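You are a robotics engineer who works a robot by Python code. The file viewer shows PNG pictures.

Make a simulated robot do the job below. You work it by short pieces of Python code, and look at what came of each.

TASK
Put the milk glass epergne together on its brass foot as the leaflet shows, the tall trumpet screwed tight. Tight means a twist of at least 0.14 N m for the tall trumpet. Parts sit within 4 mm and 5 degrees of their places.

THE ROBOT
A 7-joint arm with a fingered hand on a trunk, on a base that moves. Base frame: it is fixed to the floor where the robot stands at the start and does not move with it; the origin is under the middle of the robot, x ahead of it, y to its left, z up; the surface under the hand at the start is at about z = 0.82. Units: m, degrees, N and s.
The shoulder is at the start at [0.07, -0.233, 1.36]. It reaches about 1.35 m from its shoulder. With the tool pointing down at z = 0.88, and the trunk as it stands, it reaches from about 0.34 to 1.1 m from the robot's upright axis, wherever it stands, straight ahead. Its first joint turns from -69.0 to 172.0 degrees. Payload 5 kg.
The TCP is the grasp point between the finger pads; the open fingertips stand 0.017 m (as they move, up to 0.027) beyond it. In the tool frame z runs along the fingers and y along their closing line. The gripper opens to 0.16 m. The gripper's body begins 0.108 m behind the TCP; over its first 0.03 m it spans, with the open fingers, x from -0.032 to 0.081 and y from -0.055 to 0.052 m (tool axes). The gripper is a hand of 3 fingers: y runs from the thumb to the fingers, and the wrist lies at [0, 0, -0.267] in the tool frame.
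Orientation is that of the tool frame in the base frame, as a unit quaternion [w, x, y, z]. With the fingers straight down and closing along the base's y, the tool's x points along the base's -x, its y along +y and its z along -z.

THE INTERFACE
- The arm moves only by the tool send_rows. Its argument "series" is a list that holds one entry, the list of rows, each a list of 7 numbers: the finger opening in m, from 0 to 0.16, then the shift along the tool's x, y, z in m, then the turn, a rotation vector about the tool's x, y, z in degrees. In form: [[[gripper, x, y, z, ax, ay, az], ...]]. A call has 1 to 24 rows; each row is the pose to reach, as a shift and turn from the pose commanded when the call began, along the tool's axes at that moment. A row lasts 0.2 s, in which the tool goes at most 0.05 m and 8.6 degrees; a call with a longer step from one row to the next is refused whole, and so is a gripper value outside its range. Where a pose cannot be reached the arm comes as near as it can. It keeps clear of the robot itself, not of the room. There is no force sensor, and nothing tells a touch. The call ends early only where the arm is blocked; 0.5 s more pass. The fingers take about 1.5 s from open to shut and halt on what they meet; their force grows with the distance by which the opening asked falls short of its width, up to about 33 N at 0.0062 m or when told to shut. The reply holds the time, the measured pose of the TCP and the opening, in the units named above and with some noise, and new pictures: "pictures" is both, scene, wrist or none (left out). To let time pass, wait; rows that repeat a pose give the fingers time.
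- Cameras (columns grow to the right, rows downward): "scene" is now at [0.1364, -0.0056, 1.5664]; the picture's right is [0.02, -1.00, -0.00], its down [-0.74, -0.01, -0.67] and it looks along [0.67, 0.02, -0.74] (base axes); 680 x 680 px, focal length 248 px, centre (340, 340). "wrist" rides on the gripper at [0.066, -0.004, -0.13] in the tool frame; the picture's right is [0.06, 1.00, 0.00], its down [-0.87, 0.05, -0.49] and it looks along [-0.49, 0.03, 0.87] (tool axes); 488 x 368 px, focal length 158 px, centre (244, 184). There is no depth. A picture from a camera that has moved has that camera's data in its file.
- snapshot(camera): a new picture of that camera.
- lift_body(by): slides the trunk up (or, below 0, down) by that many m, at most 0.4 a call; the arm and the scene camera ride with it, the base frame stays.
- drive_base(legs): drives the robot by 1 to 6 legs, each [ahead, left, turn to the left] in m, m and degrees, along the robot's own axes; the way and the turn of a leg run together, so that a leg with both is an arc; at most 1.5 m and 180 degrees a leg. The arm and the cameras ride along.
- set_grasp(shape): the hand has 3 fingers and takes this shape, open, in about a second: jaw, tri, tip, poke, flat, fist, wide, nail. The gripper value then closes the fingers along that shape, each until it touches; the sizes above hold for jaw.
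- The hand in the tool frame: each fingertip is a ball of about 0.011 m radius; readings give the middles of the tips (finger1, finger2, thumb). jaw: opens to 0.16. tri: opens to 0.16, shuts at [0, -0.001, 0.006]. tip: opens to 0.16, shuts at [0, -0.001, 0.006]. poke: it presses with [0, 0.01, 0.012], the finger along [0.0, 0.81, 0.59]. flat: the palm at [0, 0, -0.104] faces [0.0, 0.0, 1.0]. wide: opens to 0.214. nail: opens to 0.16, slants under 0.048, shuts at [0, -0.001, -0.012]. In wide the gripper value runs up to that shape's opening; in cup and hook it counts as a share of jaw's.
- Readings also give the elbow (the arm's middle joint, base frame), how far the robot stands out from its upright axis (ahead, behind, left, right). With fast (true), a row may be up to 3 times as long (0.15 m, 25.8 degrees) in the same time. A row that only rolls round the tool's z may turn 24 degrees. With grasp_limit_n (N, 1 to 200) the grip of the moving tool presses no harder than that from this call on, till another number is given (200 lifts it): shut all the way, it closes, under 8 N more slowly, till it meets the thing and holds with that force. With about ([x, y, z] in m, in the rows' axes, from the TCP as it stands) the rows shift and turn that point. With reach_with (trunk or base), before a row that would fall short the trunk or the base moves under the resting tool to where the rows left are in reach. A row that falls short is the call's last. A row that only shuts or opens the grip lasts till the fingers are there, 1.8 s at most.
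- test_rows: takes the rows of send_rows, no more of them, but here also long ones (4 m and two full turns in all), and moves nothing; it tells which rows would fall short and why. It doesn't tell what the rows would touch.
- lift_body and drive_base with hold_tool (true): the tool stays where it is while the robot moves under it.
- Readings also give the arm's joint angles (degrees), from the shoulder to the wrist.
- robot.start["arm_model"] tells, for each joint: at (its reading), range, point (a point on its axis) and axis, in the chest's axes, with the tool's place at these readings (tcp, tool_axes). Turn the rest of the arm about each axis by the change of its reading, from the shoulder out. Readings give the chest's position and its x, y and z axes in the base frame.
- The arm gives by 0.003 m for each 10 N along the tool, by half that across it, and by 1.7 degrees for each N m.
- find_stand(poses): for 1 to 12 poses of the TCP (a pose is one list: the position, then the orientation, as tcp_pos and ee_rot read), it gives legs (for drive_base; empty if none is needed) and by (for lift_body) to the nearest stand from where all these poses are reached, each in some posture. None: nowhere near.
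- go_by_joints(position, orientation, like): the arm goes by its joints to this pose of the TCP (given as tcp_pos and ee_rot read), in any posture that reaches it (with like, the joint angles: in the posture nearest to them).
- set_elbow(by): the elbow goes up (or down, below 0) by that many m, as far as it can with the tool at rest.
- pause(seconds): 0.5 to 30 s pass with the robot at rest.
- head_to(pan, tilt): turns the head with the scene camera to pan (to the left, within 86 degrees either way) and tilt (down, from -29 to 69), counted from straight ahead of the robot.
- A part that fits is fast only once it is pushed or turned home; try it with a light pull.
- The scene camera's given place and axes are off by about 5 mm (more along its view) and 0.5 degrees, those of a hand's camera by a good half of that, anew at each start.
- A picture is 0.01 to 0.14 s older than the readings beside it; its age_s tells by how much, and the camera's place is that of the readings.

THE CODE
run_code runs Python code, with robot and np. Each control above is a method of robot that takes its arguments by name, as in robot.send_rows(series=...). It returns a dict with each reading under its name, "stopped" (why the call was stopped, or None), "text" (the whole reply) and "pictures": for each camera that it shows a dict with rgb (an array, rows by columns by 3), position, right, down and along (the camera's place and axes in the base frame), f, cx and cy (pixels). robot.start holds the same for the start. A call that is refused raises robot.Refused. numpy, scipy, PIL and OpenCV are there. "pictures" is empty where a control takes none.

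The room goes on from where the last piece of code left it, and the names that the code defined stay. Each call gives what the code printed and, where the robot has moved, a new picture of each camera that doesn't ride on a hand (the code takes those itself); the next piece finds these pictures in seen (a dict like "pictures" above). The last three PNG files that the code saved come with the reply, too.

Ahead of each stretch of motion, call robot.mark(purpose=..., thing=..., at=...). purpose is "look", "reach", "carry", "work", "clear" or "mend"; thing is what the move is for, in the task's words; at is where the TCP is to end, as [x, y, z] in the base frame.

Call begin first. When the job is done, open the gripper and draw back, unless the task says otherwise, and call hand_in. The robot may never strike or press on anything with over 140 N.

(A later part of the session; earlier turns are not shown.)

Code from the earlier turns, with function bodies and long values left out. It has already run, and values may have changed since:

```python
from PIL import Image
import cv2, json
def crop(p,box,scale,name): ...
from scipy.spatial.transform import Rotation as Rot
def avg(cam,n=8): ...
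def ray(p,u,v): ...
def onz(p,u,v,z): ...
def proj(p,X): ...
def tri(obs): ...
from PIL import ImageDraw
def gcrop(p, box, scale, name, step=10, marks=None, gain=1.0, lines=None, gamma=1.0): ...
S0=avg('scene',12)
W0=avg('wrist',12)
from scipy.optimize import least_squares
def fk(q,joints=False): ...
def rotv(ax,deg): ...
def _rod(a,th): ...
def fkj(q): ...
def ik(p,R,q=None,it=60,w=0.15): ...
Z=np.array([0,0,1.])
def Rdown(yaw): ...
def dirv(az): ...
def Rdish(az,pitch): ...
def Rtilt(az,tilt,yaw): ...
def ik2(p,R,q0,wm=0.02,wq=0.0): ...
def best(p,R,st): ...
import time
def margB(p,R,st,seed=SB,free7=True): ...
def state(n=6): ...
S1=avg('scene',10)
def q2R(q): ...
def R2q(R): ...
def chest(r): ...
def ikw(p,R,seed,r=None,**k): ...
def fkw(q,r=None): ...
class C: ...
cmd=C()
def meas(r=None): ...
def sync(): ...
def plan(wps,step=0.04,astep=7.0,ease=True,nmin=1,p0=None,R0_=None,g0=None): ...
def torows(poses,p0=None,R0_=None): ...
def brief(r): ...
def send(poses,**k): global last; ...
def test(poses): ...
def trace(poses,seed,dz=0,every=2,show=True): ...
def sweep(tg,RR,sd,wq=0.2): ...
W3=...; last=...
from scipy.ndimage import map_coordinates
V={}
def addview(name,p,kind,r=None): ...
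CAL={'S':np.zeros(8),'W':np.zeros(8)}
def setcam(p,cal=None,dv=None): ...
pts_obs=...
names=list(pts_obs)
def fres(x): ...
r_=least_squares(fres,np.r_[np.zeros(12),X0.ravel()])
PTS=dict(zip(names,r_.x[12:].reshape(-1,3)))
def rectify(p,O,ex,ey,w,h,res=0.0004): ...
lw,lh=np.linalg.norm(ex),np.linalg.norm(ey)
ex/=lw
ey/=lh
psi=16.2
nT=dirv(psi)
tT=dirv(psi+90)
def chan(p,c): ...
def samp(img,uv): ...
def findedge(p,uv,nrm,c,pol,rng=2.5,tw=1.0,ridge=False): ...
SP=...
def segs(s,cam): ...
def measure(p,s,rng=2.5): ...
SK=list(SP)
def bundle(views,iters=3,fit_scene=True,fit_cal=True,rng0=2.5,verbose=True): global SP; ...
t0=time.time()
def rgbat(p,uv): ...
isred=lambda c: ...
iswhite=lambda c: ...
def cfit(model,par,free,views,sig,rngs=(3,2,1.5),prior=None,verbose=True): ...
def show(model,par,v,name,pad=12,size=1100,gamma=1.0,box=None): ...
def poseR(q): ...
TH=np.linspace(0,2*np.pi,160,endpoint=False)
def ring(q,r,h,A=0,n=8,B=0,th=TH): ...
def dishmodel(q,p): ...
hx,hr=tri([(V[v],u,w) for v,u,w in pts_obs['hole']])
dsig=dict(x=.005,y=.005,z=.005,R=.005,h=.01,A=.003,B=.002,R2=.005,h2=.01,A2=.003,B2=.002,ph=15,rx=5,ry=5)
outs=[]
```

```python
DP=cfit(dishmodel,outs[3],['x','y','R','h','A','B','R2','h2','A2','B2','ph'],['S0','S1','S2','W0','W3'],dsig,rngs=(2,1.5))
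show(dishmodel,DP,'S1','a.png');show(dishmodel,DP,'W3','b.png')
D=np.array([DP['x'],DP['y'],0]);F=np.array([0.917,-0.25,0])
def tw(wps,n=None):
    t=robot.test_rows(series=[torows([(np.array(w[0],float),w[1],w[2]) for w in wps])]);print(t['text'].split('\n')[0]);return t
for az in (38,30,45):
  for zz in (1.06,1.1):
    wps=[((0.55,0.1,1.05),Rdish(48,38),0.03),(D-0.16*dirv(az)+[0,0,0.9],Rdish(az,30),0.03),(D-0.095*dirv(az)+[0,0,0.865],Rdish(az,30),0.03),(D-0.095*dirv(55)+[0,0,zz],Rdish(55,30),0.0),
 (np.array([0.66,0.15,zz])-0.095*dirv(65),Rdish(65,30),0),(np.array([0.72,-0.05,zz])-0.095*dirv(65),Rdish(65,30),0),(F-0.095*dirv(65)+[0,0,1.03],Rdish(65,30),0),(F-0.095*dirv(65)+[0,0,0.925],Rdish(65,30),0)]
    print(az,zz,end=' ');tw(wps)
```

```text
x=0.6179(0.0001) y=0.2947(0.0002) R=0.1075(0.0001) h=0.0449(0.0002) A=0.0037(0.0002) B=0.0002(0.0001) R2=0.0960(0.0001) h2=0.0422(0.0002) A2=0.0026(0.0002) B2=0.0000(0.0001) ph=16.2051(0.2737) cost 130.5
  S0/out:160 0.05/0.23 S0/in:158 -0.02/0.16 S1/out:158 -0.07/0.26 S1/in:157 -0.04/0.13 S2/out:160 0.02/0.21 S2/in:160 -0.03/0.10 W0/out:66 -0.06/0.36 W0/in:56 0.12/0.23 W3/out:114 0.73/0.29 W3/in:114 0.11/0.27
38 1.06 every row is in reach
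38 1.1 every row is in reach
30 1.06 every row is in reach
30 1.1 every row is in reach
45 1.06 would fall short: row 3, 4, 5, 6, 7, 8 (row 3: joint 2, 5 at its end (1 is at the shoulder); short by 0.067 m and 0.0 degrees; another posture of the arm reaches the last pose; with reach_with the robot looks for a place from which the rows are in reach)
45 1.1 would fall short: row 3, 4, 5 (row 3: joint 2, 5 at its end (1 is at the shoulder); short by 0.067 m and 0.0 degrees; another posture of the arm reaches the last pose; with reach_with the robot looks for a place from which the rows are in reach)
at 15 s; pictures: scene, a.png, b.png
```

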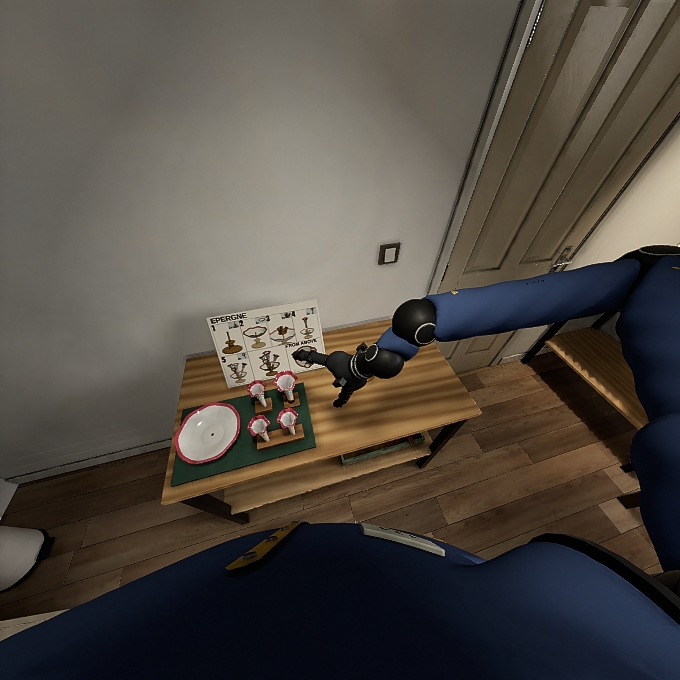

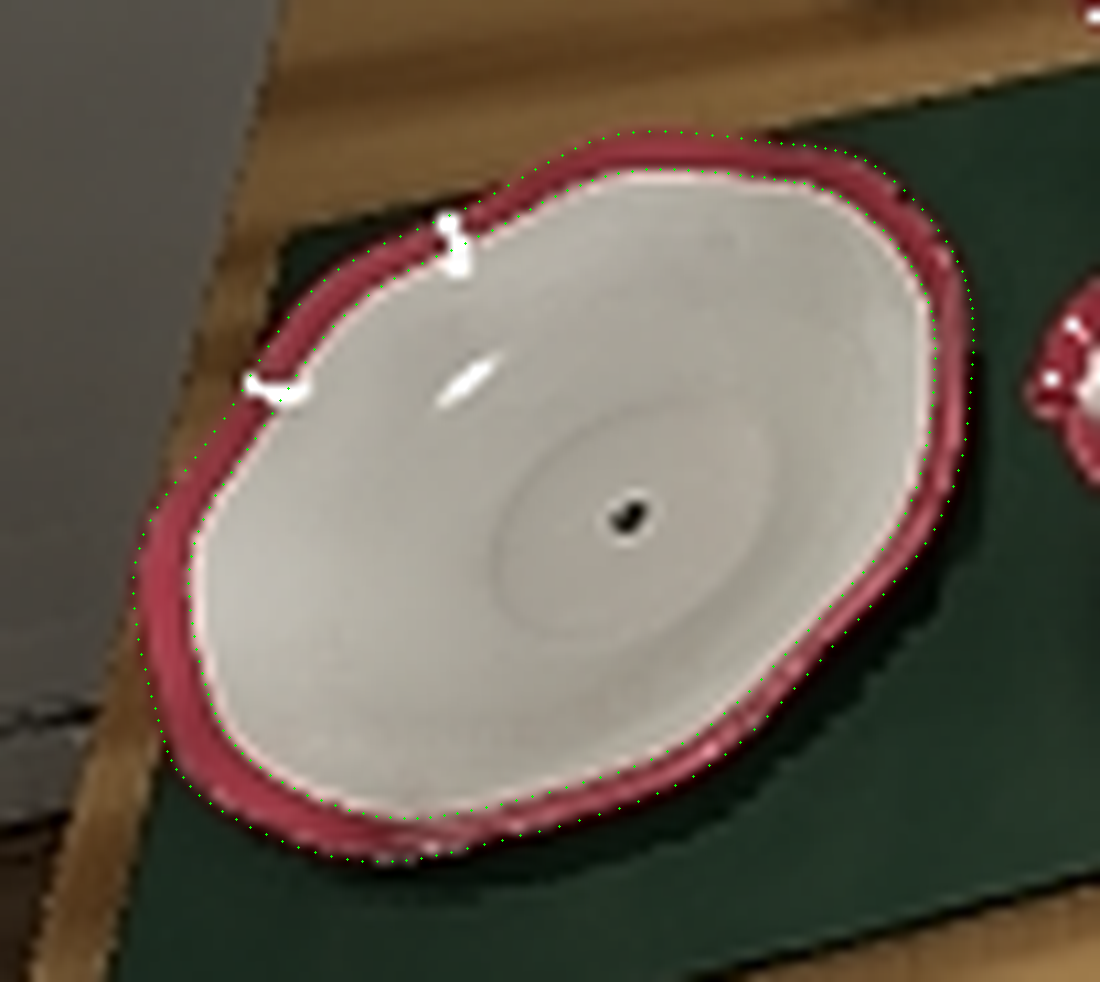

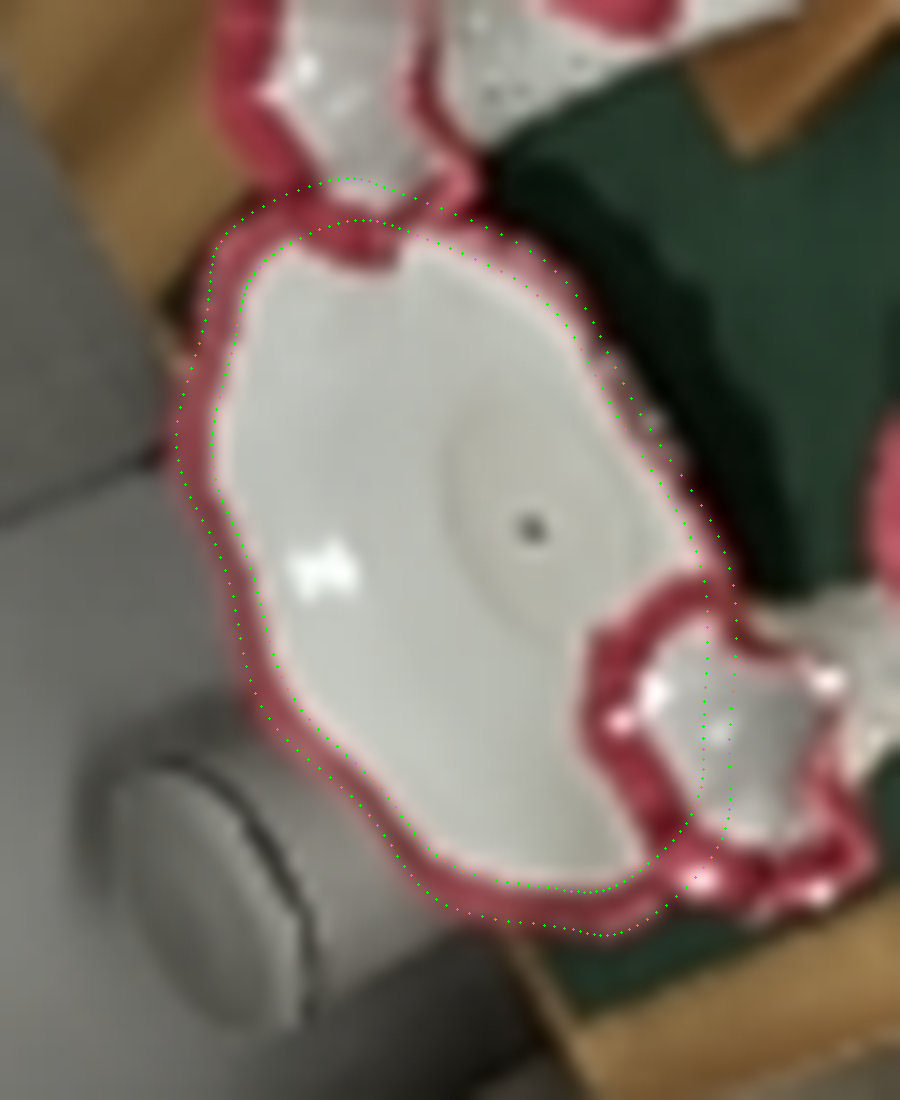

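```python
TH2=np.linspace(0,2*np.pi,96,endpoint=False)
def trumodel(q,p):
    n=6;c='RG' if p['kind']=='S' else 'RG'
    fo=lambda p,e,nr:isred(rgbat(p,e+1.2*nr))&~isred(rgbat(p,e-2*nr))
    fi=lambda p,e,nr:isred(rgbat(p,e-1.2*nr))&iswhite(rgbat(p,e+2*nr))
    e=(0.0 if p['kind']=='S' else 0.6*np.linalg.norm(p['position']-[q['x'],q['y'],q['z']])/p['f'])
    Xi=ring(q,q['R2'],q['h2'],q['A2'],n,q['B2'],TH2)
    # inner boundary only where it is not hidden by the near wall
    ax=poseR(q)[:,2];rad=ring(q,1,0,th=TH2)-ring(q,0,0,th=TH2);nrm=ax*0.6-rad*0.8
    vw=p['position']-Xi;vw/=np.linalg.norm(vw,axis=1)[:,None];vis=(nrm*vw).sum(1)>0.2
    return [('out',ring(q,q['R']+e,0,q['A'],n,q['B'],TH2),ring(q,q['R']-0.005,0,q['A'],n,q['B'],TH2),c,1,12,fo),
            ('in',Xi,ring(q,q['R2']-0.004,q['h2']-0.004,q['A2'],n,q['B2'],TH2),'G',1,20,lambda p,e,nr:fi(p,e,nr)&vis)]
tsig=dict(x=.005,y=.005,z=.005,R=.005,A=.003,B=.003,R2=.005,h2=.005,A2=.003,B2=.003,ph=15,rx=5,ry=5)
init={'T1':tri([(S0,339.5,349),(W0,419,158),(W3,263.5,185)]),'T2':tri([(S0,311,355),(S1,243.5,400.5),(W3,239.5,199)]),'T3':tri([(S0,303.5,324.5),(W0,443,202),(W3,212.5,152.5)]),'TT':tri([(S0,332,317.5),(S1,276.5,351.5),(W3,231.5,128)])}
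TP={}
for k,(X,e) in init.items():
    print(k,X,e);outs=[]
    for ph in (0,15,30,45):
        q=dict(x=X[0],y=X[1],z=X[2],R=0.04 if k=='TT' else 0.034,A=0.003,B=0.0,R2=0.03 if k=='TT' else 0.024,h2=-0.008,A2=0.002,B2=0,ph=ph)
        outs.append(cfit(trumodel,q,['x','y','z','R','A','B','R2','h2','A2','B2','ph'],['S0','S1','S2','W3','W2'],tsig,rngs=(2.5,2),verbose=False))
    q=min(outs,key=lambda q:q['_cost'])
    TP[k]=cfit(trumodel,q,['x','y','z','R','A','B','R2','h2','A2','B2','ph'],['S0','S1','S2','W3','W2'],tsig,rngs=(1.5,))
show(trumodel,TP['TT'],'W3','a.png',size=700);show(trumodel,TP['T1'],'W3','b.png',size=700);show(trumodel,TP['T1'],'S1','c.png',size=700)
```

```text
T1 [0.6251 0.0069 0.9702] [array([-0.2, -0.1]), array([-1. ,  0.3]), array([-0.1,  0.6])]
x=0.6243(0.0001) y=0.0057(0.0001) z=0.9738(0.0002) R=0.0321(0.0001) A=0.0030(0.0002) B=-0.0015(0.0002) R2=0.0225(0.0002) h2=-0.0062(0.0003) A2=0.0022(0.0004) B2=-0.0013(0.0002) ph=16.1723(0.6269) cost 70.8
  S0/out:96 0.20/0.35 S0/in:62 -0.02/0.13 S1/out:93 0.20/0.25 S1/in:75 -0.05/0.14 S2/out:91 0.11/0.18 S2/in:82 0.02/0.11 W3/out:83 -0.26/0.38 W3/in:66 0.23/0.29 W2/out:74 -0.59/0.47 W2/in:55 -0.14/0.19
T2 [0.5992 0.0918 0.9707] [array([-0.,  0.]), array([-0.4, -0.5]), array([0.7, 0.2])]
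x=0.5990(0.0002) y=0.0918(0.0002) z=0.9736(0.0003) R=0.0326(0.0001) A=0.0025(0.0003) B=-0.0015(0.0002) R2=0.0225(0.0002) h2=-0.0055(0.0004) A2=0.0021(0.0005) B2=-0.0012(0.0003) ph=16.6433(0.7999) cost 39.2
  S0/out:94 0.11/0.28 S0/in:65 -0.05/0.18 S1/out:93 -0.02/0.33 S1/in:68 -0.03/0.10 S2/out:93 0.05/0.20 S2/in:70 -0.01/0.16 W3/out:72 -0.29/0.58 W3/in:55 0.13/0.30 W2/out:5 -0.60/0.23
T3 [0.7295 0.1308 0.9706] [array([-0.3, -0.1]), array([-1.1,  0.8]), array([0.4, 0.9])]
x=0.7285(0.0002) y=0.1297(0.0003) z=0.9731(0.0003) R=0.0326(0.0002) A=0.0023(0.0003) B=-0.0014(0.0002) R2=0.0219(0.0003) h2=-0.0048(0.0004) A2=0.0016(0.0005) B2=-0.0007(0.0004) ph=17.4318(0.9444) cost 46.9
  S0/out:87 0.13/0.32 S0/in:60 -0.06/0.18 S1/out:76 -0.14/0.39 S1/in:61 -0.01/0.12 S2/out:81 0.07/0.26 S2/in:65 0.06/0.13 W3/out:72 -0.11/0.42 W3/in:58 0.13/0.41 W2/out:36 -0.19/0.46 W2/in:55 -0.15/0.35
TT [0.7596 0.0344 0.9757] [array([0.2, 0.1]), array([-0.2, -0.1]), array([ 0. , -0.1])]
x=0.7568(0.0002) y=0.0341(0.0002) z=0.9802(0.0003) R=0.0409(0.0001) A=0.0023(0.0002) B=-0.0021(0.0002) R2=0.0297(0.0002) h2=-0.0057(0.0003) A2=0.0016(0.0004) B2=-0.0013(0.0003) ph=15.4688(0.7423) cost 84.6
  S0/out:84 0.33/0.33 S0/in:53 -0.07/0.24 S1/out:87 0.10/0.40 S1/in:58 -0.05/0.18 S2/out:87 0.17/0.30 S2/in:62 -0.02/0.12 W3/out:69 -0.16/0.46 W3/in:65 0.11/0.25 W2/out:81 -0.52/0.40 W2/in:59 -0.15/0.31
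at 15 s; pictures: a.png, b.png, c.png
```

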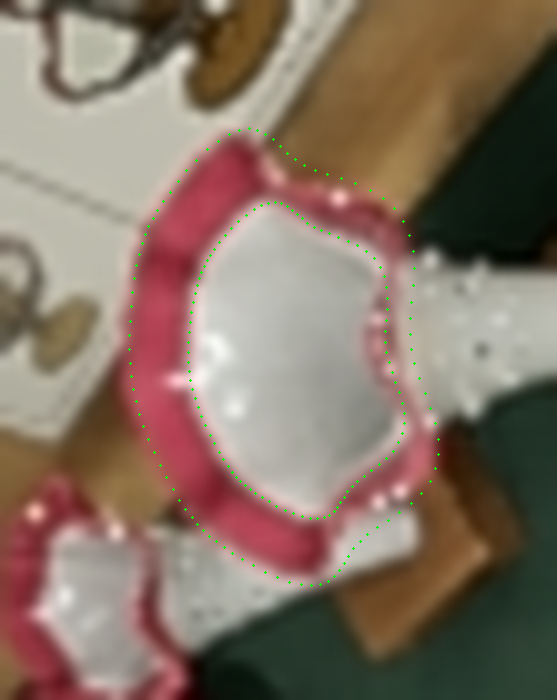

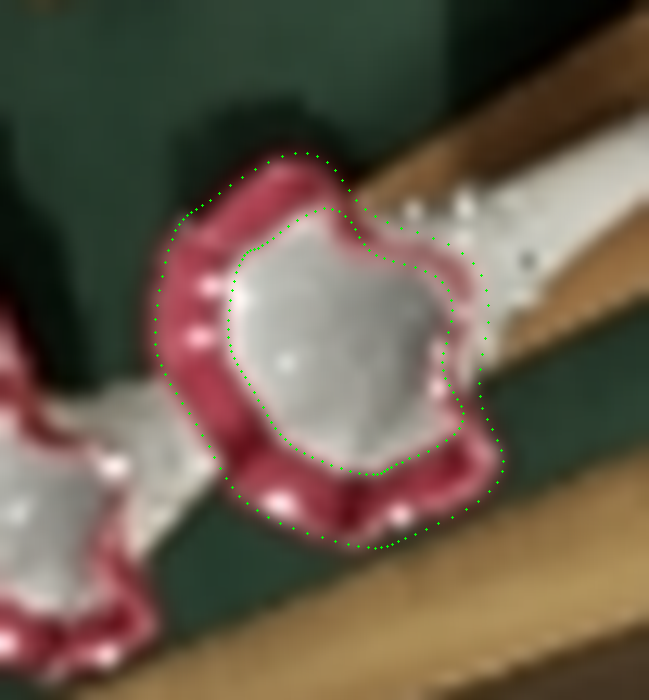

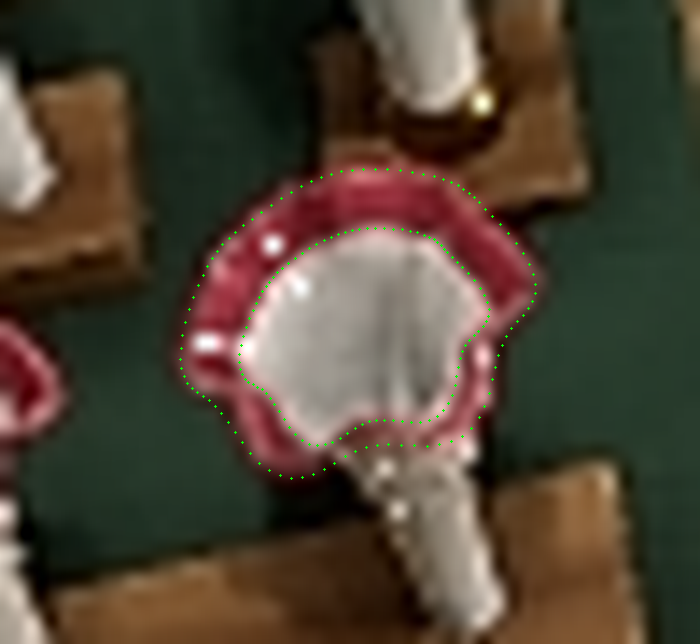

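```python
def handsph(g):
    o=[]
    for x,sg in((0.015,1),(-0.015,1),(0,-1)):
        for s in np.linspace(0,1,7):
            o.append((x,sg*((g/2+0.011)*(1-s)+0.042*s+0.012*4*s*(1-s)),0.01-0.11*s,0.012+0.003*s))
    for y in(-0.025,0,0.025): o.append((0,y,-0.135,0.036))
    o.append((0.06,-0.004,-0.14,0.027))
    for z in(-0.18,-0.22,-0.267): o.append((0,0,z,0.05))
    return np.array(o)
def trupts(q,zb=0.85):
    o=[]
    for h,r in((0.004,q['R']+.002),(-0.01,q['R']-0.004),(-0.03,q['R']*0.6),(-0.06,0.014),(-0.09,0.01)): o.append(ring(q,r,h,th=TH2[::4]))
    return np.vstack(o)
def clear(poses,obs,held=None):
    out={}
    for nm,P in obs.items():
        m=(9,0)
        for i,(p,R,g) in enumerate(poses):
            h=handsph(g)
            if held is not None: h=np.vstack([h,held])
            c=h[:,:3]@R.T+p
            d=(np.linalg.norm(c[:,None]-P[None],axis=2).min(1)-h[:,3]).min()
            m=min(m,(d,i))
        out[nm]=(round(float(m[0]),3),m[1])
    print(out)
OBS={k:trupts(q) for k,q in TP.items()}
nT=dirv(SP['psi']);tT=dirv(SP['psi']+90)
OBS['leaf']=np.array([(SP['la']+s*0.5)*nT+b*tT+[0,0,SP['lz']+s*0.868] for s in np.linspace(0,0.3,16) for b in np.linspace(-0.356,0.064,22)])
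OBS['dish']=np.vstack([ring(DP,0.107,0.047),ring(DP,0.09,0.034)])
AZ=38.7
pre=D-0.158*dirv(AZ)+[0,0,0.903]
pl=plan([((0.56,0.03,1.09),Rdish(50,42),0.06),((0.485,0.165,0.98),Rdish(AZ,32),0.03),(pre,Rdish(AZ,30),0.03)]);print(len(pl))
clear(pl,OBS);test(pl)
rest=[(D-0.095*dirv(AZ)+[0,0,0.865],Rdish(AZ,30),0.03),(D-0.095*dirv(55)+[0,0,1.06],Rdish(55,30),0.0),
 (np.array([0.66,0.15,1.06])-0.095*dirv(65),Rdish(65,30),0),(np.array([0.72,-0.05,1.06])-0.095*dirv(65),Rdish(65,30),0),(F-0.095*dirv(65)+[0,0,1.03],Rdish(65,30),0),(F-0.095*dirv(65)+[0,0,0.925],Rdish(65,30),0)]
clear([(np.array(w[0]),w[1],w[2]) for w in rest],OBS)
tw(pl+rest);
```

```text
13
{'T1': (0.069, 4), 'T2': (0.053, 7), 'T3': (0.173, 5), 'TT': (0.152, 2), 'leaf': (0.318, 12), 'dish': (0.042, 12)}
would fall short: row 6, 7, 8, 9, 10, 11, 12, 13 (row 6: joint 2, 5 at its end (1 is at the shoulder); short by 0.01 m and 1.0 degrees; another posture of the arm reaches the last pose; with reach_with the robot looks for a place from which the rows are in reach)
fingertips at the last pose, as now bent (base frame): [[0.473, 0.159, 0.822], [0.454, 0.183, 0.822], [0.534, 0.227, 0.98]]
{'T1': (0.054, 2), 'T2': (0.054, 2), 'T3': (0.095, 2), 'TT': (0.09, 2), 'leaf': (0.237, 5), 'dish': (0.014, 0)}
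would fall short: row 6, 7, 8, 9, 10, 11, 12, 13, 14 (row 6: joint 2, 5 at its end (1 is at the shoulder); short by 0.01 m and 1.0 degrees; another posture of the arm reaches the last pose; with reach_with the robot looks for a place from which the rows are in reach)
at 15 s; pictures: scene
```

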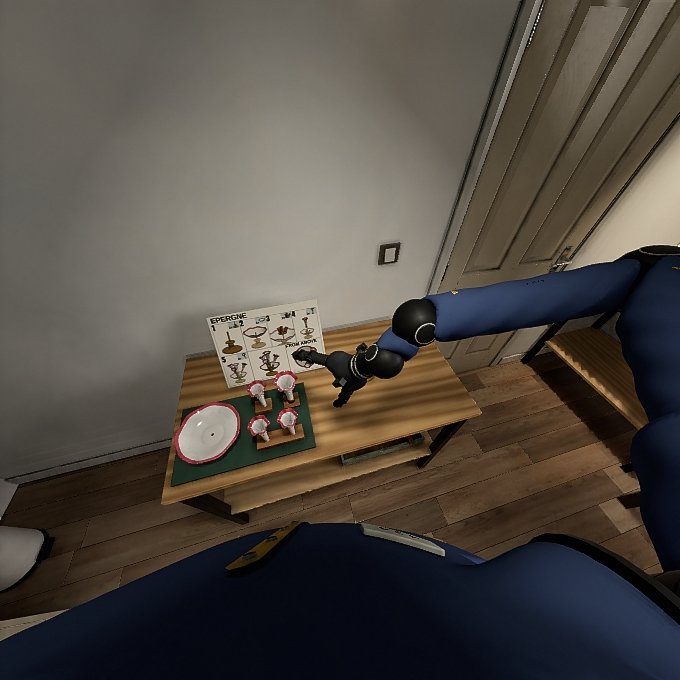

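```python
def okrows(poses):
    t=robot.test_rows(series=[torows([(np.array(w[0],float),w[1],w[2]) for w in poses])]);l=t['text'].split('\n')[0]
    return 'OK' if l.startswith('every') else l[l.find('('):l.find(';')]
res=[]
for m1 in [(0.56,0.03,1.09),(0.57,0.02,1.06),(0.6,0.0,1.08)]:
  for a1,p1 in [(50,42),(45,32),(38,35),(55,32)]:
    for m2,a2,p2 in [((0.485,0.165,0.98),38.7,32),((0.5,0.16,0.99),35,28),((0.49,0.16,0.97),30,30)]:
        pl=plan([(m1,Rdish(a1,p1),0.06),(m2,Rdish(a2,p2),0.03),(pre,Rdish(AZ,30),0.03)])
        o=okrows(pl+rest);print(m1,a1,p1,m2,a2,p2,len(pl),o)
```

```text
(0.56, 0.03, 1.09) 50 42 (0.485, 0.165, 0.98) 38.7 32 13 (row 6: joint 2, 5 at its end (1 is at the shoulder)
(0.56, 0.03, 1.09) 50 42 (0.5, 0.16, 0.99) 35 28 13 (row 6: joint 2, 5 at its end (1 is at the shoulder)
(0.56, 0.03, 1.09) 50 42 (0.49, 0.16, 0.97) 30 30 13 (row 6: joint 2, 5 at its end (1 is at the shoulder)
(0.56, 0.03, 1.09) 45 32 (0.485, 0.165, 0.98) 38.7 32 13 (row 4: joint 4 at its end (1 is at the shoulder)
(0.56, 0.03, 1.09) 45 32 (0.5, 0.16, 0.99) 35 28 13 (row 3: joint 4 at its end (1 is at the shoulder)
(0.56, 0.03, 1.09) 45 32 (0.49, 0.16, 0.97) 30 30 13 (row 4: joint 4 at its end (1 is at the shoulder)
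(0.56, 0.03, 1.09) 38 35 (0.485, 0.165, 0.98) 38.7 32 13 (row 3: joint 3, 4 at its end (1 is at the shoulder)
(0.56, 0.03, 1.09) 38 35 (0.5, 0.16, 0.99) 35 28 13 (row 3: joint 4 at its end (1 is at the shoulder)
(0.56, 0.03, 1.09) 38 35 (0.49, 0.16, 0.97) 30 30 13 (row 3: joint 3, 4 at its end (1 is at the shoulder)
(0.56, 0.03, 1.09) 55 32 (0.485, 0.165, 0.98) 38.7 32 13 (row 6: joint 7 at its end (1 is at the shoulder)
(0.56, 0.03, 1.09) 55 32 (0.5, 0.16, 0.99) 35 28 13 (row 6: joint 7 at its end (1 is at the shoulder)
(0.56, 0.03, 1.09) 55 32 (0.49, 0.16, 0.97) 30 30 13 (row 6: joint 7 at its end (1 is at the shoulder)
(0.57, 0.02, 1.06) 50 42 (0.485, 0.165, 0.98) 38.7 32 13 OK
(0.57, 0.02, 1.06) 50 42 (0.5, 0.16, 0.99) 35 28 13 OK
(0.57, 0.02, 1.06) 50 42 (0.49, 0.16, 0.97) 30 30 13 OK
(0.57, 0.02, 1.06) 45 32 (0.485, 0.165, 0.98) 38.7 32 13 (row 5: joint 7 at its end (1 is at the shoulder)
(0.57, 0.02, 1.06) 45 32 (0.5, 0.16, 0.99) 35 28 13 (row 5: joint 7 at its end (1 is at the shoulder)
(0.57, 0.02, 1.06) 45 32 (0.49, 0.16, 0.97) 30 30 13 (row 5: joint 7 at its end (1 is at the shoulder)
(0.57, 0.02, 1.06) 38 35 (0.485, 0.165, 0.98) 38.7 32 13 OK
(0.57, 0.02, 1.06) 38 35 (0.5, 0.16, 0.99) 35 28 13 OK
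(0.57, 0.02, 1.06) 38 35 (0.49, 0.16, 0.97) 30 30 13 OK
(0.57, 0.02, 1.06) 55 32 (0.485, 0.165, 0.98) 38.7 32 13 (row 7: joint 5, 7 at its end (1 is at the shoulder)
(0.57, 0.02, 1.06) 55 32 (0.5, 0.16, 0.99) 35 28 13 (row 7: joint 5, 7 at its end (1 is at the shoulder)
(0.57, 0.02, 1.06) 55 32 (0.49, 0.16, 0.97) 30 30 13 (row 7: joint 5, 7 at its end (1 is at the shoulder)
(0.6, 0.0, 1.08) 50 42 (0.485, 0.165, 0.98) 38.7 32 13 OK
(0.6, 0.0, 1.08) 50 42 (0.5, 0.16, 0.99) 35 28 13 OK
(0.6, 0.0, 1.08) 50 42 (0.49, 0.16, 0.97) 30 30 13 OK
(0.6, 0.0, 1.08) 45 32 (0.485, 0.165, 0.98) 38.7 32 13 (row 5: joint 5, 7 at its end (1 is at the shoulder)
(0.6, 0.0, 1.08) 45 32 (0.5, 0.16, 0.99) 35 28 13 (row 5: joint 5, 7 at its end (1 is at the shoulder)
(0.6, 0.0, 1.08) 45 32 (0.49, 0.16, 0.97) 30 30 13 (row 5: joint 5, 7 at its end (1 is at the shoulder)
(0.6, 0.0, 1.08) 38 35 (0.485, 0.165, 0.98) 38.7 32 13 OK
(0.6, 0.0, 1.08) 38 35 (0.5, 0.16, 0.99) 35 28 13 OK
(0.6, 0.0, 1.08) 38 35 (0.49, 0.16, 0.97) 30 30 13 OK
(0.6, 0.0, 1.08) 55 32 (0.485, 0.165, 0.98) 38.7 32 13 (row 6: joint 5, 7 at its end (1 is at the shoulder)
(0.6, 0.0, 1.08) 55 32 (0.5, 0.16, 0.99) 35 28 13 (row 6: joint 5, 7 at its end (1 is at the shoulder)
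(0.6, 0.0, 1.08) 55 32 (0.49, 0.16, 0.97) 30 30 13 (row 6: joint 5, 7 at its end (1 is at the shoulder)
at 15 s; pictures: scene
```

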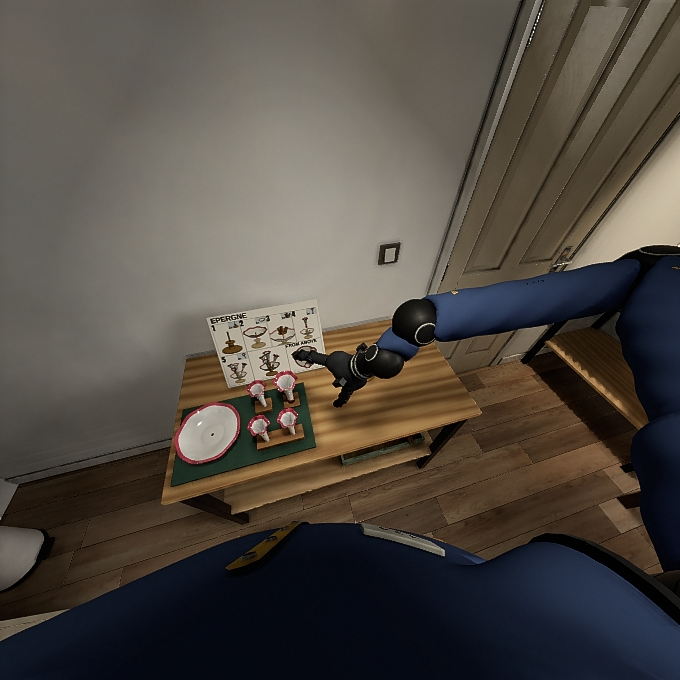

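```python
pl=plan([((0.6,0.0,1.08),Rdish(49,42),0.06),((0.495,0.162,0.98),Rdish(35,30),0.03),(pre,Rdish(AZ,30),0.03)])
clear(pl,OBS);o=okrows(pl+rest);print(o)
nv=[3]
def look(nw=10,ns=3,fit=True,show_=True):
    nv[0]+=1;k=nv[0]
    s=addview('S%d'%k,avg('scene',ns),'S',last);w=addview('W%d'%k,avg('wrist',nw),'W',last)
    setcam(s);setcam(w);print('views',k)
    if show_: gcrop(w,(0,0,488,368),2.5,'w.png',step=0)
    return s,w
if o=='OK':
    robot.mark(purpose='reach',thing='dish',at=[0.544,0.235,0.865])
    send(pl);print(last['fingertips'],last['elbow'])
    s,w=look()
    u,v=proj(s,cmd.p);gcrop(s,(int(u-70),int(v-70),int(u+110),int(v+70)),6,'a.png',step=0,gamma=0.6)
```

```text
{'T1': (0.042, 4), 'T2': (0.031, 6), 'T3': (0.147, 5), 'TT': (0.128, 3), 'leaf': (0.318, 12), 'dish': (0.042, 12)}
(row 6: joint 2, 5 at its end (1 is at the shoulder)
at 15 s; pictures: scene
```

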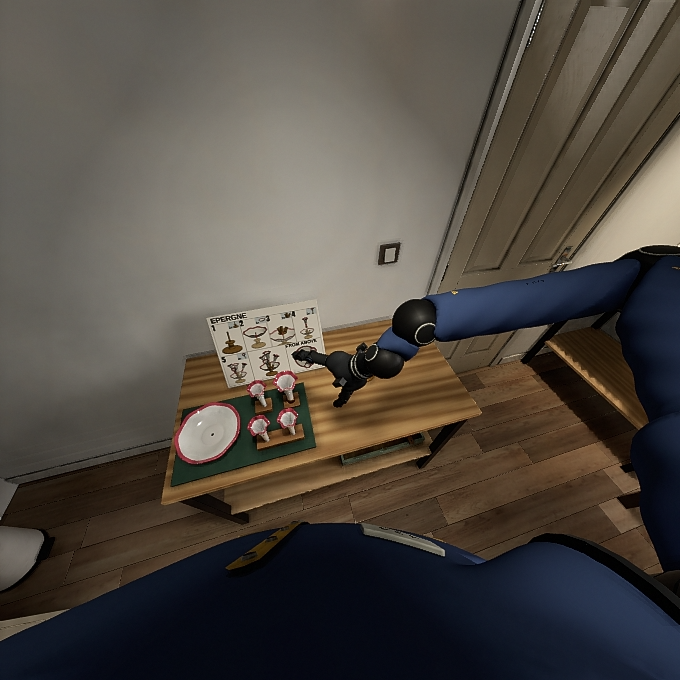

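```python
qn=np.array(last['joint angles']);c,Rc=chest(last)
def trace2(poses,q,dxy,turn=0):
    Rr=rotv(Z,turn)@Rc;cc=c+[dxy[0],dxy[1],0];qs=[];em=0
    for p,R,g in poses:
        q,e,pts=ik2(Rr.T@(p-cc),Rr.T@R,q,wq=0.05);qs.append(q);em=max(em,e)
    qs=np.array(qs);return qs,em
for dxy in [(-0.08,0.15),(-0.08,0.28),(-0.15,0.2),(-0.15,0.3),(-0.12,0.4),(-0.2,0.35)]:
    p0=cmd.p+[dxy[0],dxy[1],0]
    pl=plan([(pre+[0,0,0.04]-0.02*dirv(AZ),Rdish(AZ,32),0.03),(pre,Rdish(AZ,30),0.03),rest[0],(D-0.095*dirv(55)+[0,0,1.06],Rdish(55,30),0.0)],p0=p0)
    qs,em=trace2(pl,qn,dxy);print(dxy,np.round(p0,2),round(em,4),'min',np.round(qs.min(0)),'max',np.round(qs.max(0)),'end',np.round(qs[-1]))
```

```text
(-0.08, 0.15) [0.6  0.05 1.12] 0.0069 min [  37.   16. -130.  110.  -43.  -70. -172.] max [  80.   37. -103.  142.   84.  -44.  -68.] end [  57.   27. -109.  131.   18.  -57. -127.]
(-0.08, 0.28) [0.6  0.18 1.12] 0.001 min [  16.   34. -103.  119.  -42.  -62. -172.] max [ 79.  45. -91. 144.  55. -39. -71.] end [  48.   45. -100.  138.   11.  -47. -131.]
(-0.15, 0.2) [0.53 0.1  1.12] 0.0005 min [  33.   25. -107.  111.  -42.  -63. -162.] max [ 79.  38. -99. 140.  54. -44. -71.] end [  55.   35.  -99.  129.    2.  -48. -118.]
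(-0.15, 0.3) [0.53 0.2  1.12] 0.0003 min [  28.   36. -103.  116.  -40.  -57. -156.] max [ 78.  48. -95. 141.  42. -38. -73.] end [  52.   48.  -95.  133.    0.  -40. -121.]
(-0.12, 0.4) [0.56 0.3  1.12] 0.005 min [  25.   43. -103.  121.  -41.  -50. -154.] max [ 79.  61. -94. 144.  40. -30. -74.] end [  48.   61.  -94.  137.    2.  -31. -125.]
(-0.2, 0.35) [0.48 0.25 1.12] 0.0002 min [  35.   41. -103.  115.  -39.  -49. -143.] max [ 78.  53. -95. 140.  34. -31. -75.] end [  56.   53.  -95.  130.   -3.  -31. -116.]
at 15 s; pictures: none, as the robot has not moved
```

```python
robot.mark(purpose='reach',thing='dish',at=[0.544,0.235,0.865])
last=robot.drive_base(legs=[[-0.14,0.25,0]]);sync();brief(last);print(last['robot x, y, heading'])
s,w=look()
pl=plan([(pre+[0,0,0.05]-0.025*dirv(AZ),Rdish(AZ,33),0.03),(pre,Rdish(AZ,30),0.03)]);print(len(pl))
clear(pl,OBS);print(okrows(pl+rest[:2]))
```

```text
t 17.1 stopped None tcp [0.5418 0.1489 1.1198] err mm [0. 0. 0.] rot err [0. 0. 0.] w 0.1601 q [82.9, 38.7, -102.6, 139.7, -44.7, -38.4, -68.0] trunk [-0.912, 0.028]
[0.0114, 0.0916, 0.4]
views 4
8
{'T1': (0.117, 0), 'T2': (0.07, 0), 'T3': (0.187, 0), 'TT': (0.209, 0), 'leaf': (0.318, 7), 'dish': (0.042, 7)}
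OK
at 17 s; pictures: scene, w.png
```

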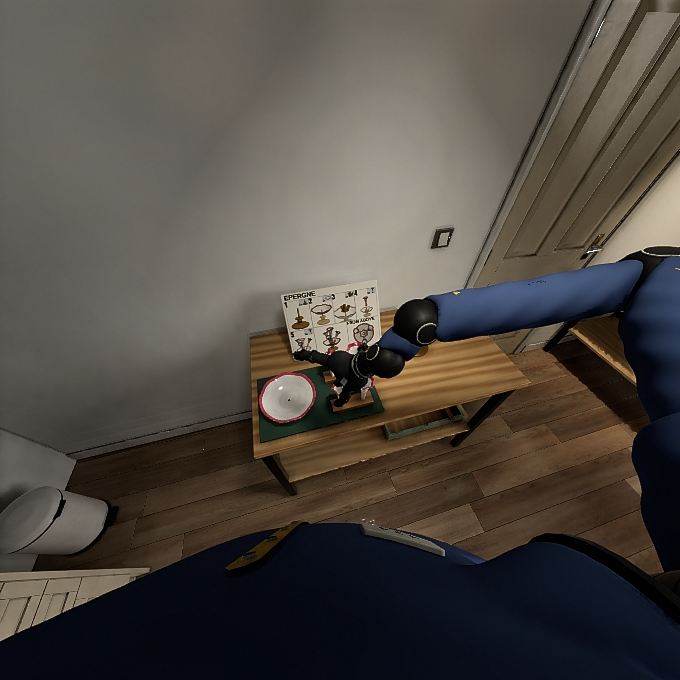

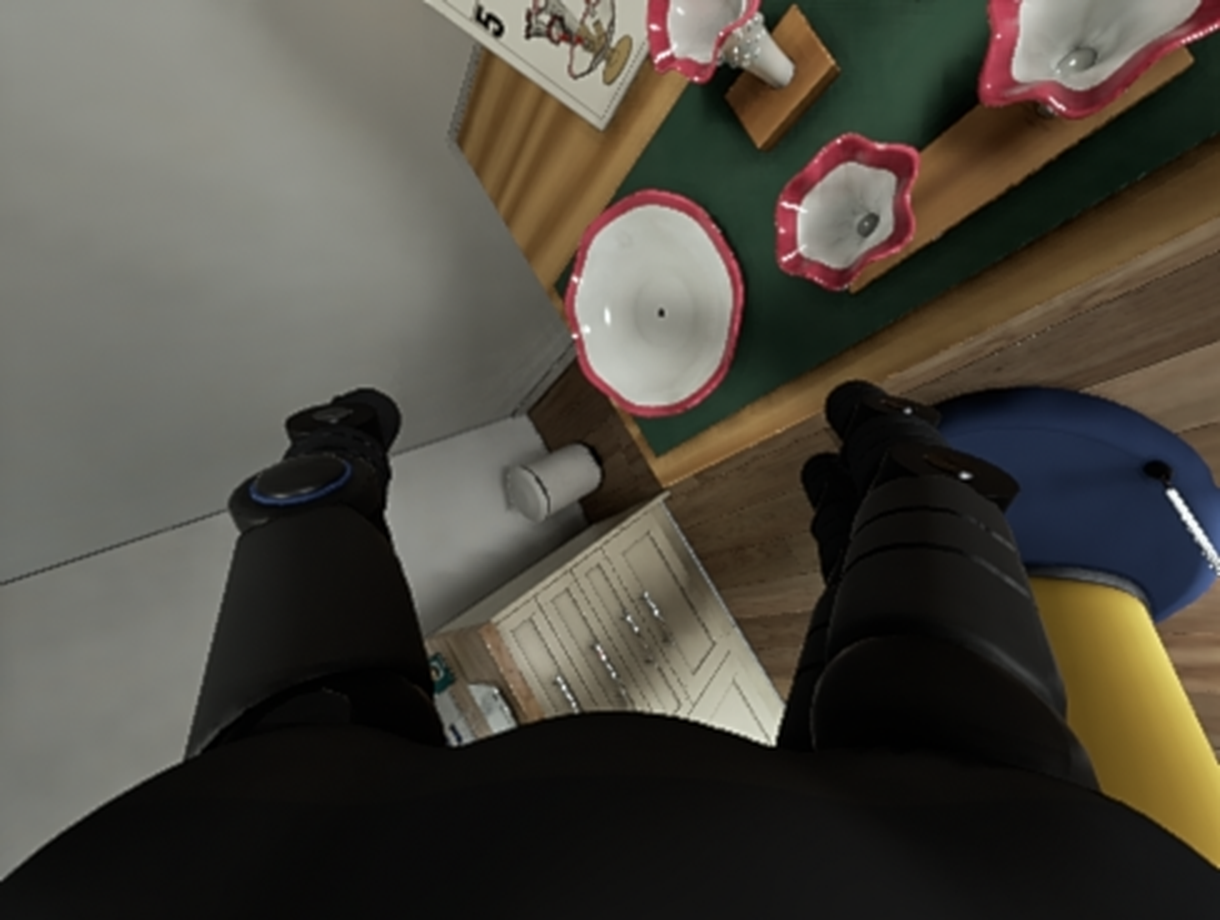

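```python
robot.mark(purpose='reach',thing='dish',at=[0.544,0.235,0.865])
send(pl);print(last['fingertips'],last['elbow'])
s,w=look()
u,v=proj(s,cmd.p);gcrop(s,(int(u-50),int(v-60),int(u+80),int(v+60)),8,'a.png',step=0,gamma=0.6)
bundle(list(V),iters=2)
```

```text
t 19.5 stopped None tcp [0.4955 0.1985 0.9025] err mm [ 0.9  2.6 -0.5] rot err [ 0.06 -0.26  0.  ] w 0.0325 q [40.3, 31.5, -117.5, 122.8, 58.2, -46.7, -154.9] trunk [-0.912, 0.028]
[[0.0153, 0.0228, 0.0055], [-0.0145, 0.0233, 0.0056], [0.0001, -0.0286, 0.0042]] [0.3906, -0.4073, 1.1323]
views 5
{'psi': 16.1788, 'zt': 0.8262, 'af': 0.5004, 'ab': 1.0794, 'br': -0.8837, 'bl': 0.2553, 'ma0': 0.5405, 'ma1': 0.8112, 'mb0': -0.2398, 'mb1': 0.2305, 'mt': 0.007, 'mpsi': -0.0022, 'la': 0.8657, 'lb': -0.1462, 'lz': 0.8306, 'lpsi': 0.0787, 'ltilt': 29.847, 'lw': 0.42, 'lh': 0.3, 'gy0': 0.0315, 'gy1': 0.1619, 'gx1': 0.109, 'gx2': 0.2091, 'gx3': 0.3095, 'gx4': 0.4106, 'gx5': 0.2599, 'ez': -0.0019}
S [-0.164   0.1175 -0.1478] [ 1.3363  1.6571  3.2482 -0.2361]
W [-0.0043 -0.1441  0.0004] [-2.095   3.6801 -5.8585 -0.0352]
S0 [-0.    0.01  0.01] [ 0.1  0.  -0.1] mf:48 -0.01/0.05 mb:15 0.04/0.07 mr:14 -0.02/0.06 ml:11 -0.01/0.21 tb:37 0.00/0.05 tr:26 -0.00/0.11 tl:39 -0.01/0.06 lb:17 0.04/0.09 lr:7 0.01/0.11 gy0:16 -0.06/0.30 gy1:9 0.01/0.26 gx1:16 0.03/0.10 gx2:3 0.01/0.46 gx3:4 -0.00/0.08 gx5:6 -0.08/0.19
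S1 [-0.    0.    0.01] [ 0.  -0.  -0.1] mf:57 -0.01/0.07 mb:20 0.01/0.07 mr:22 -0.02/0.08 ml:12 -0.04/0.07 tb:41 -0.03/0.04 tr:24 -0.08/0.10 tl:43 -0.04/0.05 lb:19 0.05/0.07 lr:8 -0.03/0.11 gy0:19 0.04/0.20 gy1:9 0.04/0.10 gx1:19 0.04/0.07 gx3:4 -0.20/0.07 gx4:5 0.03/0.12 gx5:7 -0.03/0.07
S2 [ 0.01 -0.01  0.  ] [-0. -0. -0.] mf:49 0.04/0.07 mb:17 0.07/0.07 mr:21 -0.00/0.08 ml:12 -0.01/0.13 tb:40 -0.03/0.06 tr:35 -0.04/0.13 tl:42 -0.03/0.06 lb:18 -0.03/0.09 lr:7 0.04/0.09 gy0:14 -0.10/0.16 gy1:9 0.01/0.21 gx1:16 -0.01/0.02 gx3:3 0.01/0.05 gx5:7 0.01/0.06
S3 [ 0.01 -0.    0.  ] [-0. -0.  0.] mf:49 0.05/0.08 mb:17 0.04/0.09 mr:21 0.02/0.10 ml:12 0.04/0.12 tb:34 -0.01/0.19 tr:16 -0.02/0.09 tl:42 -0.03/0.05 lb:17 -0.02/0.08 lr:3 -0.10/0.11 gy0:14 -0.07/0.16 gy1:8 0.06/0.22 gx1:16 0.01/0.02 gx3:3 0.02/0.06 gx5:7 0.01/0.06
W0 [-0.05 -0.    0.05] [ 0.1  0.2 -0. ] mf:46 0.00/0.06 mb:7 -0.02/0.08 mr:9 0.03/0.11 tb:37 0.03/0.05 tr:23 -0.05/0.17 tl:13 0.06/0.06 lb:7 0.07/0.07 gy0:3 0.09/0.08 gy1:9 -0.17/0.27 gx1:18 -0.06/0.14 gx4:10 -0.03/0.03
W1 [ 0.02 -0.01  0.06] [-0.1  0.1 -0.2] mf:14 -0.01/0.11 mb:20 -0.08/0.18 mr:35 0.01/0.11 tb:33 0.05/0.05 tr:35 -0.01/0.16 lb:30 -0.03/0.06 gy0:14 -0.04/0.18 gy1:5 0.12/0.07 gx1:4 0.03/0.02 gx2:4 0.01/0.05 gx3:7 0.02/0.02 gx5:13 0.01/0.02
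W2 [ 0.01  0.02 -0.06] [-0.2 -0.1 -0.1] mf:33 -0.08/0.09 mb:14 -0.04/0.15 mr:26 -0.06/0.07 tb:36 -0.02/0.32 tr:37 0.19/0.15 lb:17 -0.01/0.08 gy0:18 -0.13/0.23 gy1:14 -0.07/0.18 gx1:23 -0.03/0.08 gx2:3 -0.05/0.63 gx5:9 0.02/0.10
W3 [-0.02  0.   -0.01] [-0.  -0.2  0.4] mf:25 -0.04/0.13 mb:13 -0.14/0.06 mr:33 0.05/0.17 tf:67 0.03/0.15 tl:21 -0.07/0.38 lb:40 0.02/0.07 gy0:18 0.15/0.16 gy1:18 0.11/0.17 gx1:28 -0.03/0.09 gx2:5 0.00/0.04 gx5:15 0.02/0.02
S4 [-0.   -0.01 -0.02] [-0.   0.   0.1] mf:26 0.05/0.22 mb:10 0.08/0.09 mr:8 0.02/0.07 ml:12 -0.02/0.18 tb:14 -0.04/0.12 tr:9 -0.03/0.10 tl:36 0.05/0.06 lr:4 -0.02/0.11 gy0:15 -0.04/0.34 gy1:8 0.06/0.22 gx1:12 0.00/0.07 gx3:3 0.01/0.17 gx5:6 -0.05/0.16
W4 [ 0.05  0.04 -0.01] [ 0.1 -0.3  0.1] mf:19 0.05/0.13 mb:18 0.02/0.05 ml:5 0.05/0.10 tf:21 -0.00/0.08 tb:10 0.01/0.06 tl:35 -0.02/0.17 lb:10 -0.01/0.07
S5 [-0.01  0.01  0.  ] [-0.   0.   0.1] mf:31 0.02/0.09 mb:14 0.04/0.08 mr:12 0.02/0.04 ml:12 0.08/0.15 tb:33 -0.00/0.07 tr:28 -0.03/0.08 tl:36 0.05/0.08 lb:15 -0.05/0.09 lr:7 0.05/0.10 gy0:13 -0.02/0.24 gy1:7 0.03/0.10 gx1:13 0.09/0.13 gx3:3 0.08/0.12 gx5:6 -0.07/0.16
W5 [-0.01 -0.06 -0.04] [-0.   0.4 -0.3] mf:62 -0.03/0.06 mb:17 0.04/0.10 tb:12 -0.03/0.11 tl:13 -0.17/0.45 lb:16 -0.03/0.12 gy1:7 -0.16/0.06
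at 20 s; pictures: scene, w.png, a.png
```

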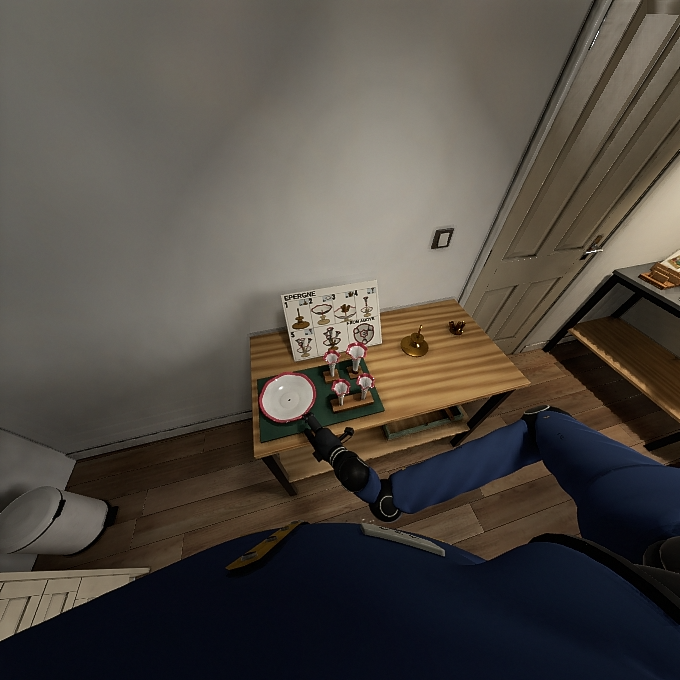

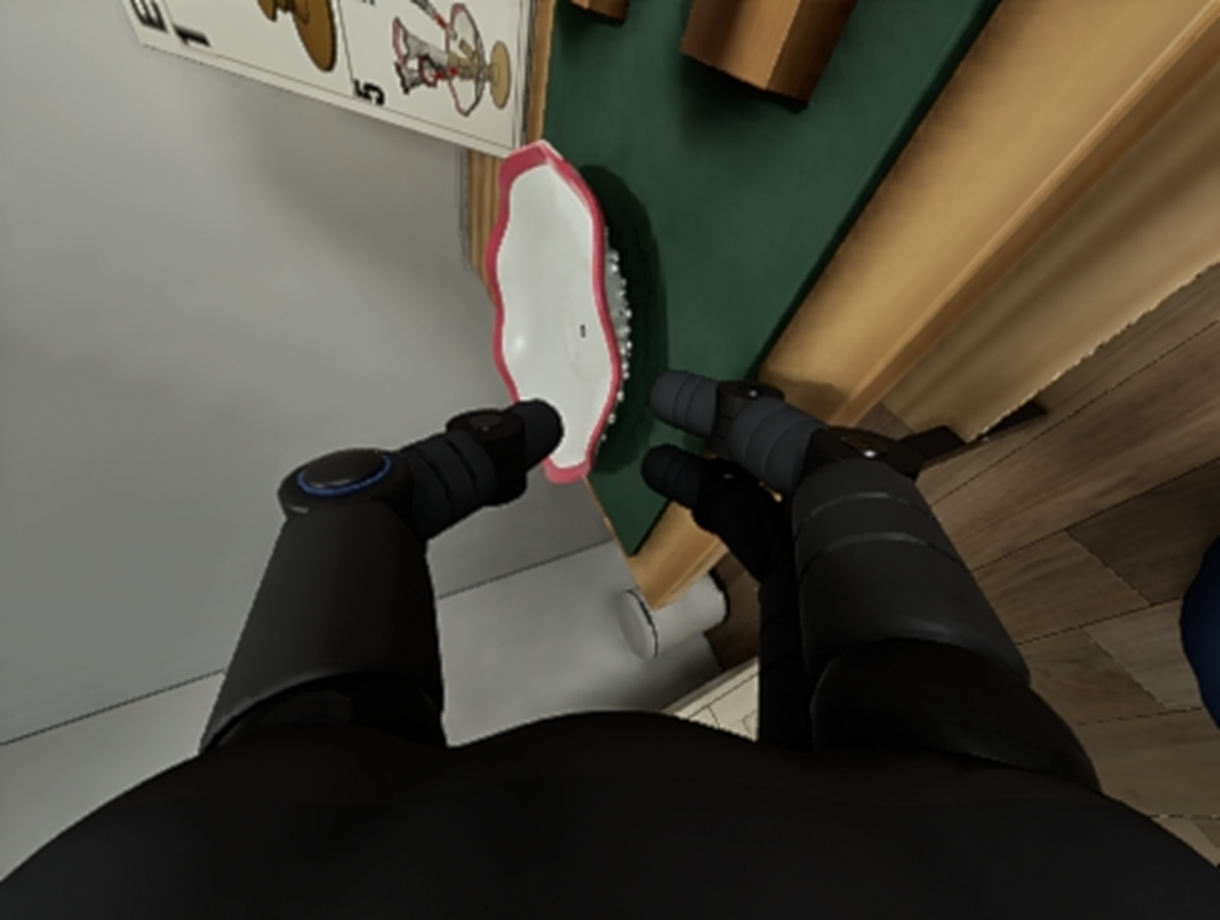

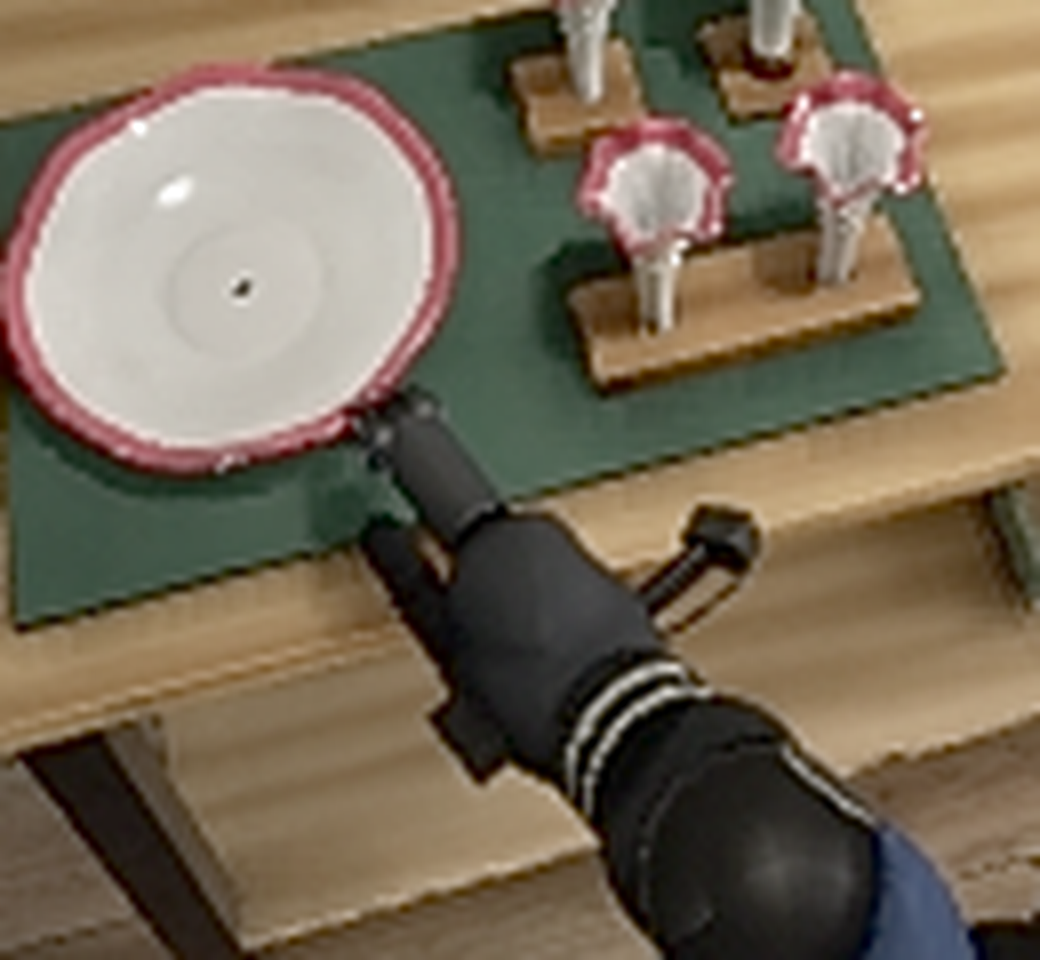

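```python
def ballpts(p,C,r,n=40):
    d=C-p['position'];L=np.linalg.norm(d);d/=L
    a=np.cross(d,p['right']);a/=np.linalg.norm(a);b=np.cross(d,a);th=np.linspace(0,2*np.pi,n,endpoint=False)
    return C-d*r*r/L+np.sqrt(r*r-r**4/L**2)*(np.cos(th)[:,None]*a+np.sin(th)[:,None]*b)
def tipsw(r):
    p,R=meas(r);return np.array(r['fingertips'])@R.T+p
def tipmodel(q,p): return [('t%d'%i,ballpts(p,C,0.011)) for i,C in enumerate(tipsw(p['r']))]
show(tipmodel,None,'W5','a.png',gamma=0.5,pad=25)
show(tipmodel,None,'W4','b.png',gamma=0.5,pad=10,size=1400)
for v in('W4','W5'):
    p,R=meas(V[v]['r']);print(R.T@(V[v]['p0']-p),R.T@(V[v]['position']-p),Rot.from_matrix(R.T@V[v]['M0']).as_rotvec())
gcrop(V['W5'],(185,50,290,200),7,'c.png',step=0)
```

```text
[ 0.0646 -0.0035 -0.1296] [ 0.0644 -0.0054 -0.1364] [-0.4131 -0.3904  1.4731]
[ 0.0656 -0.0041 -0.1296] [ 0.065  -0.0062 -0.137 ] [-0.4125 -0.3867  1.4734]
at 20 s; pictures: a.png, b.png, c.png
```

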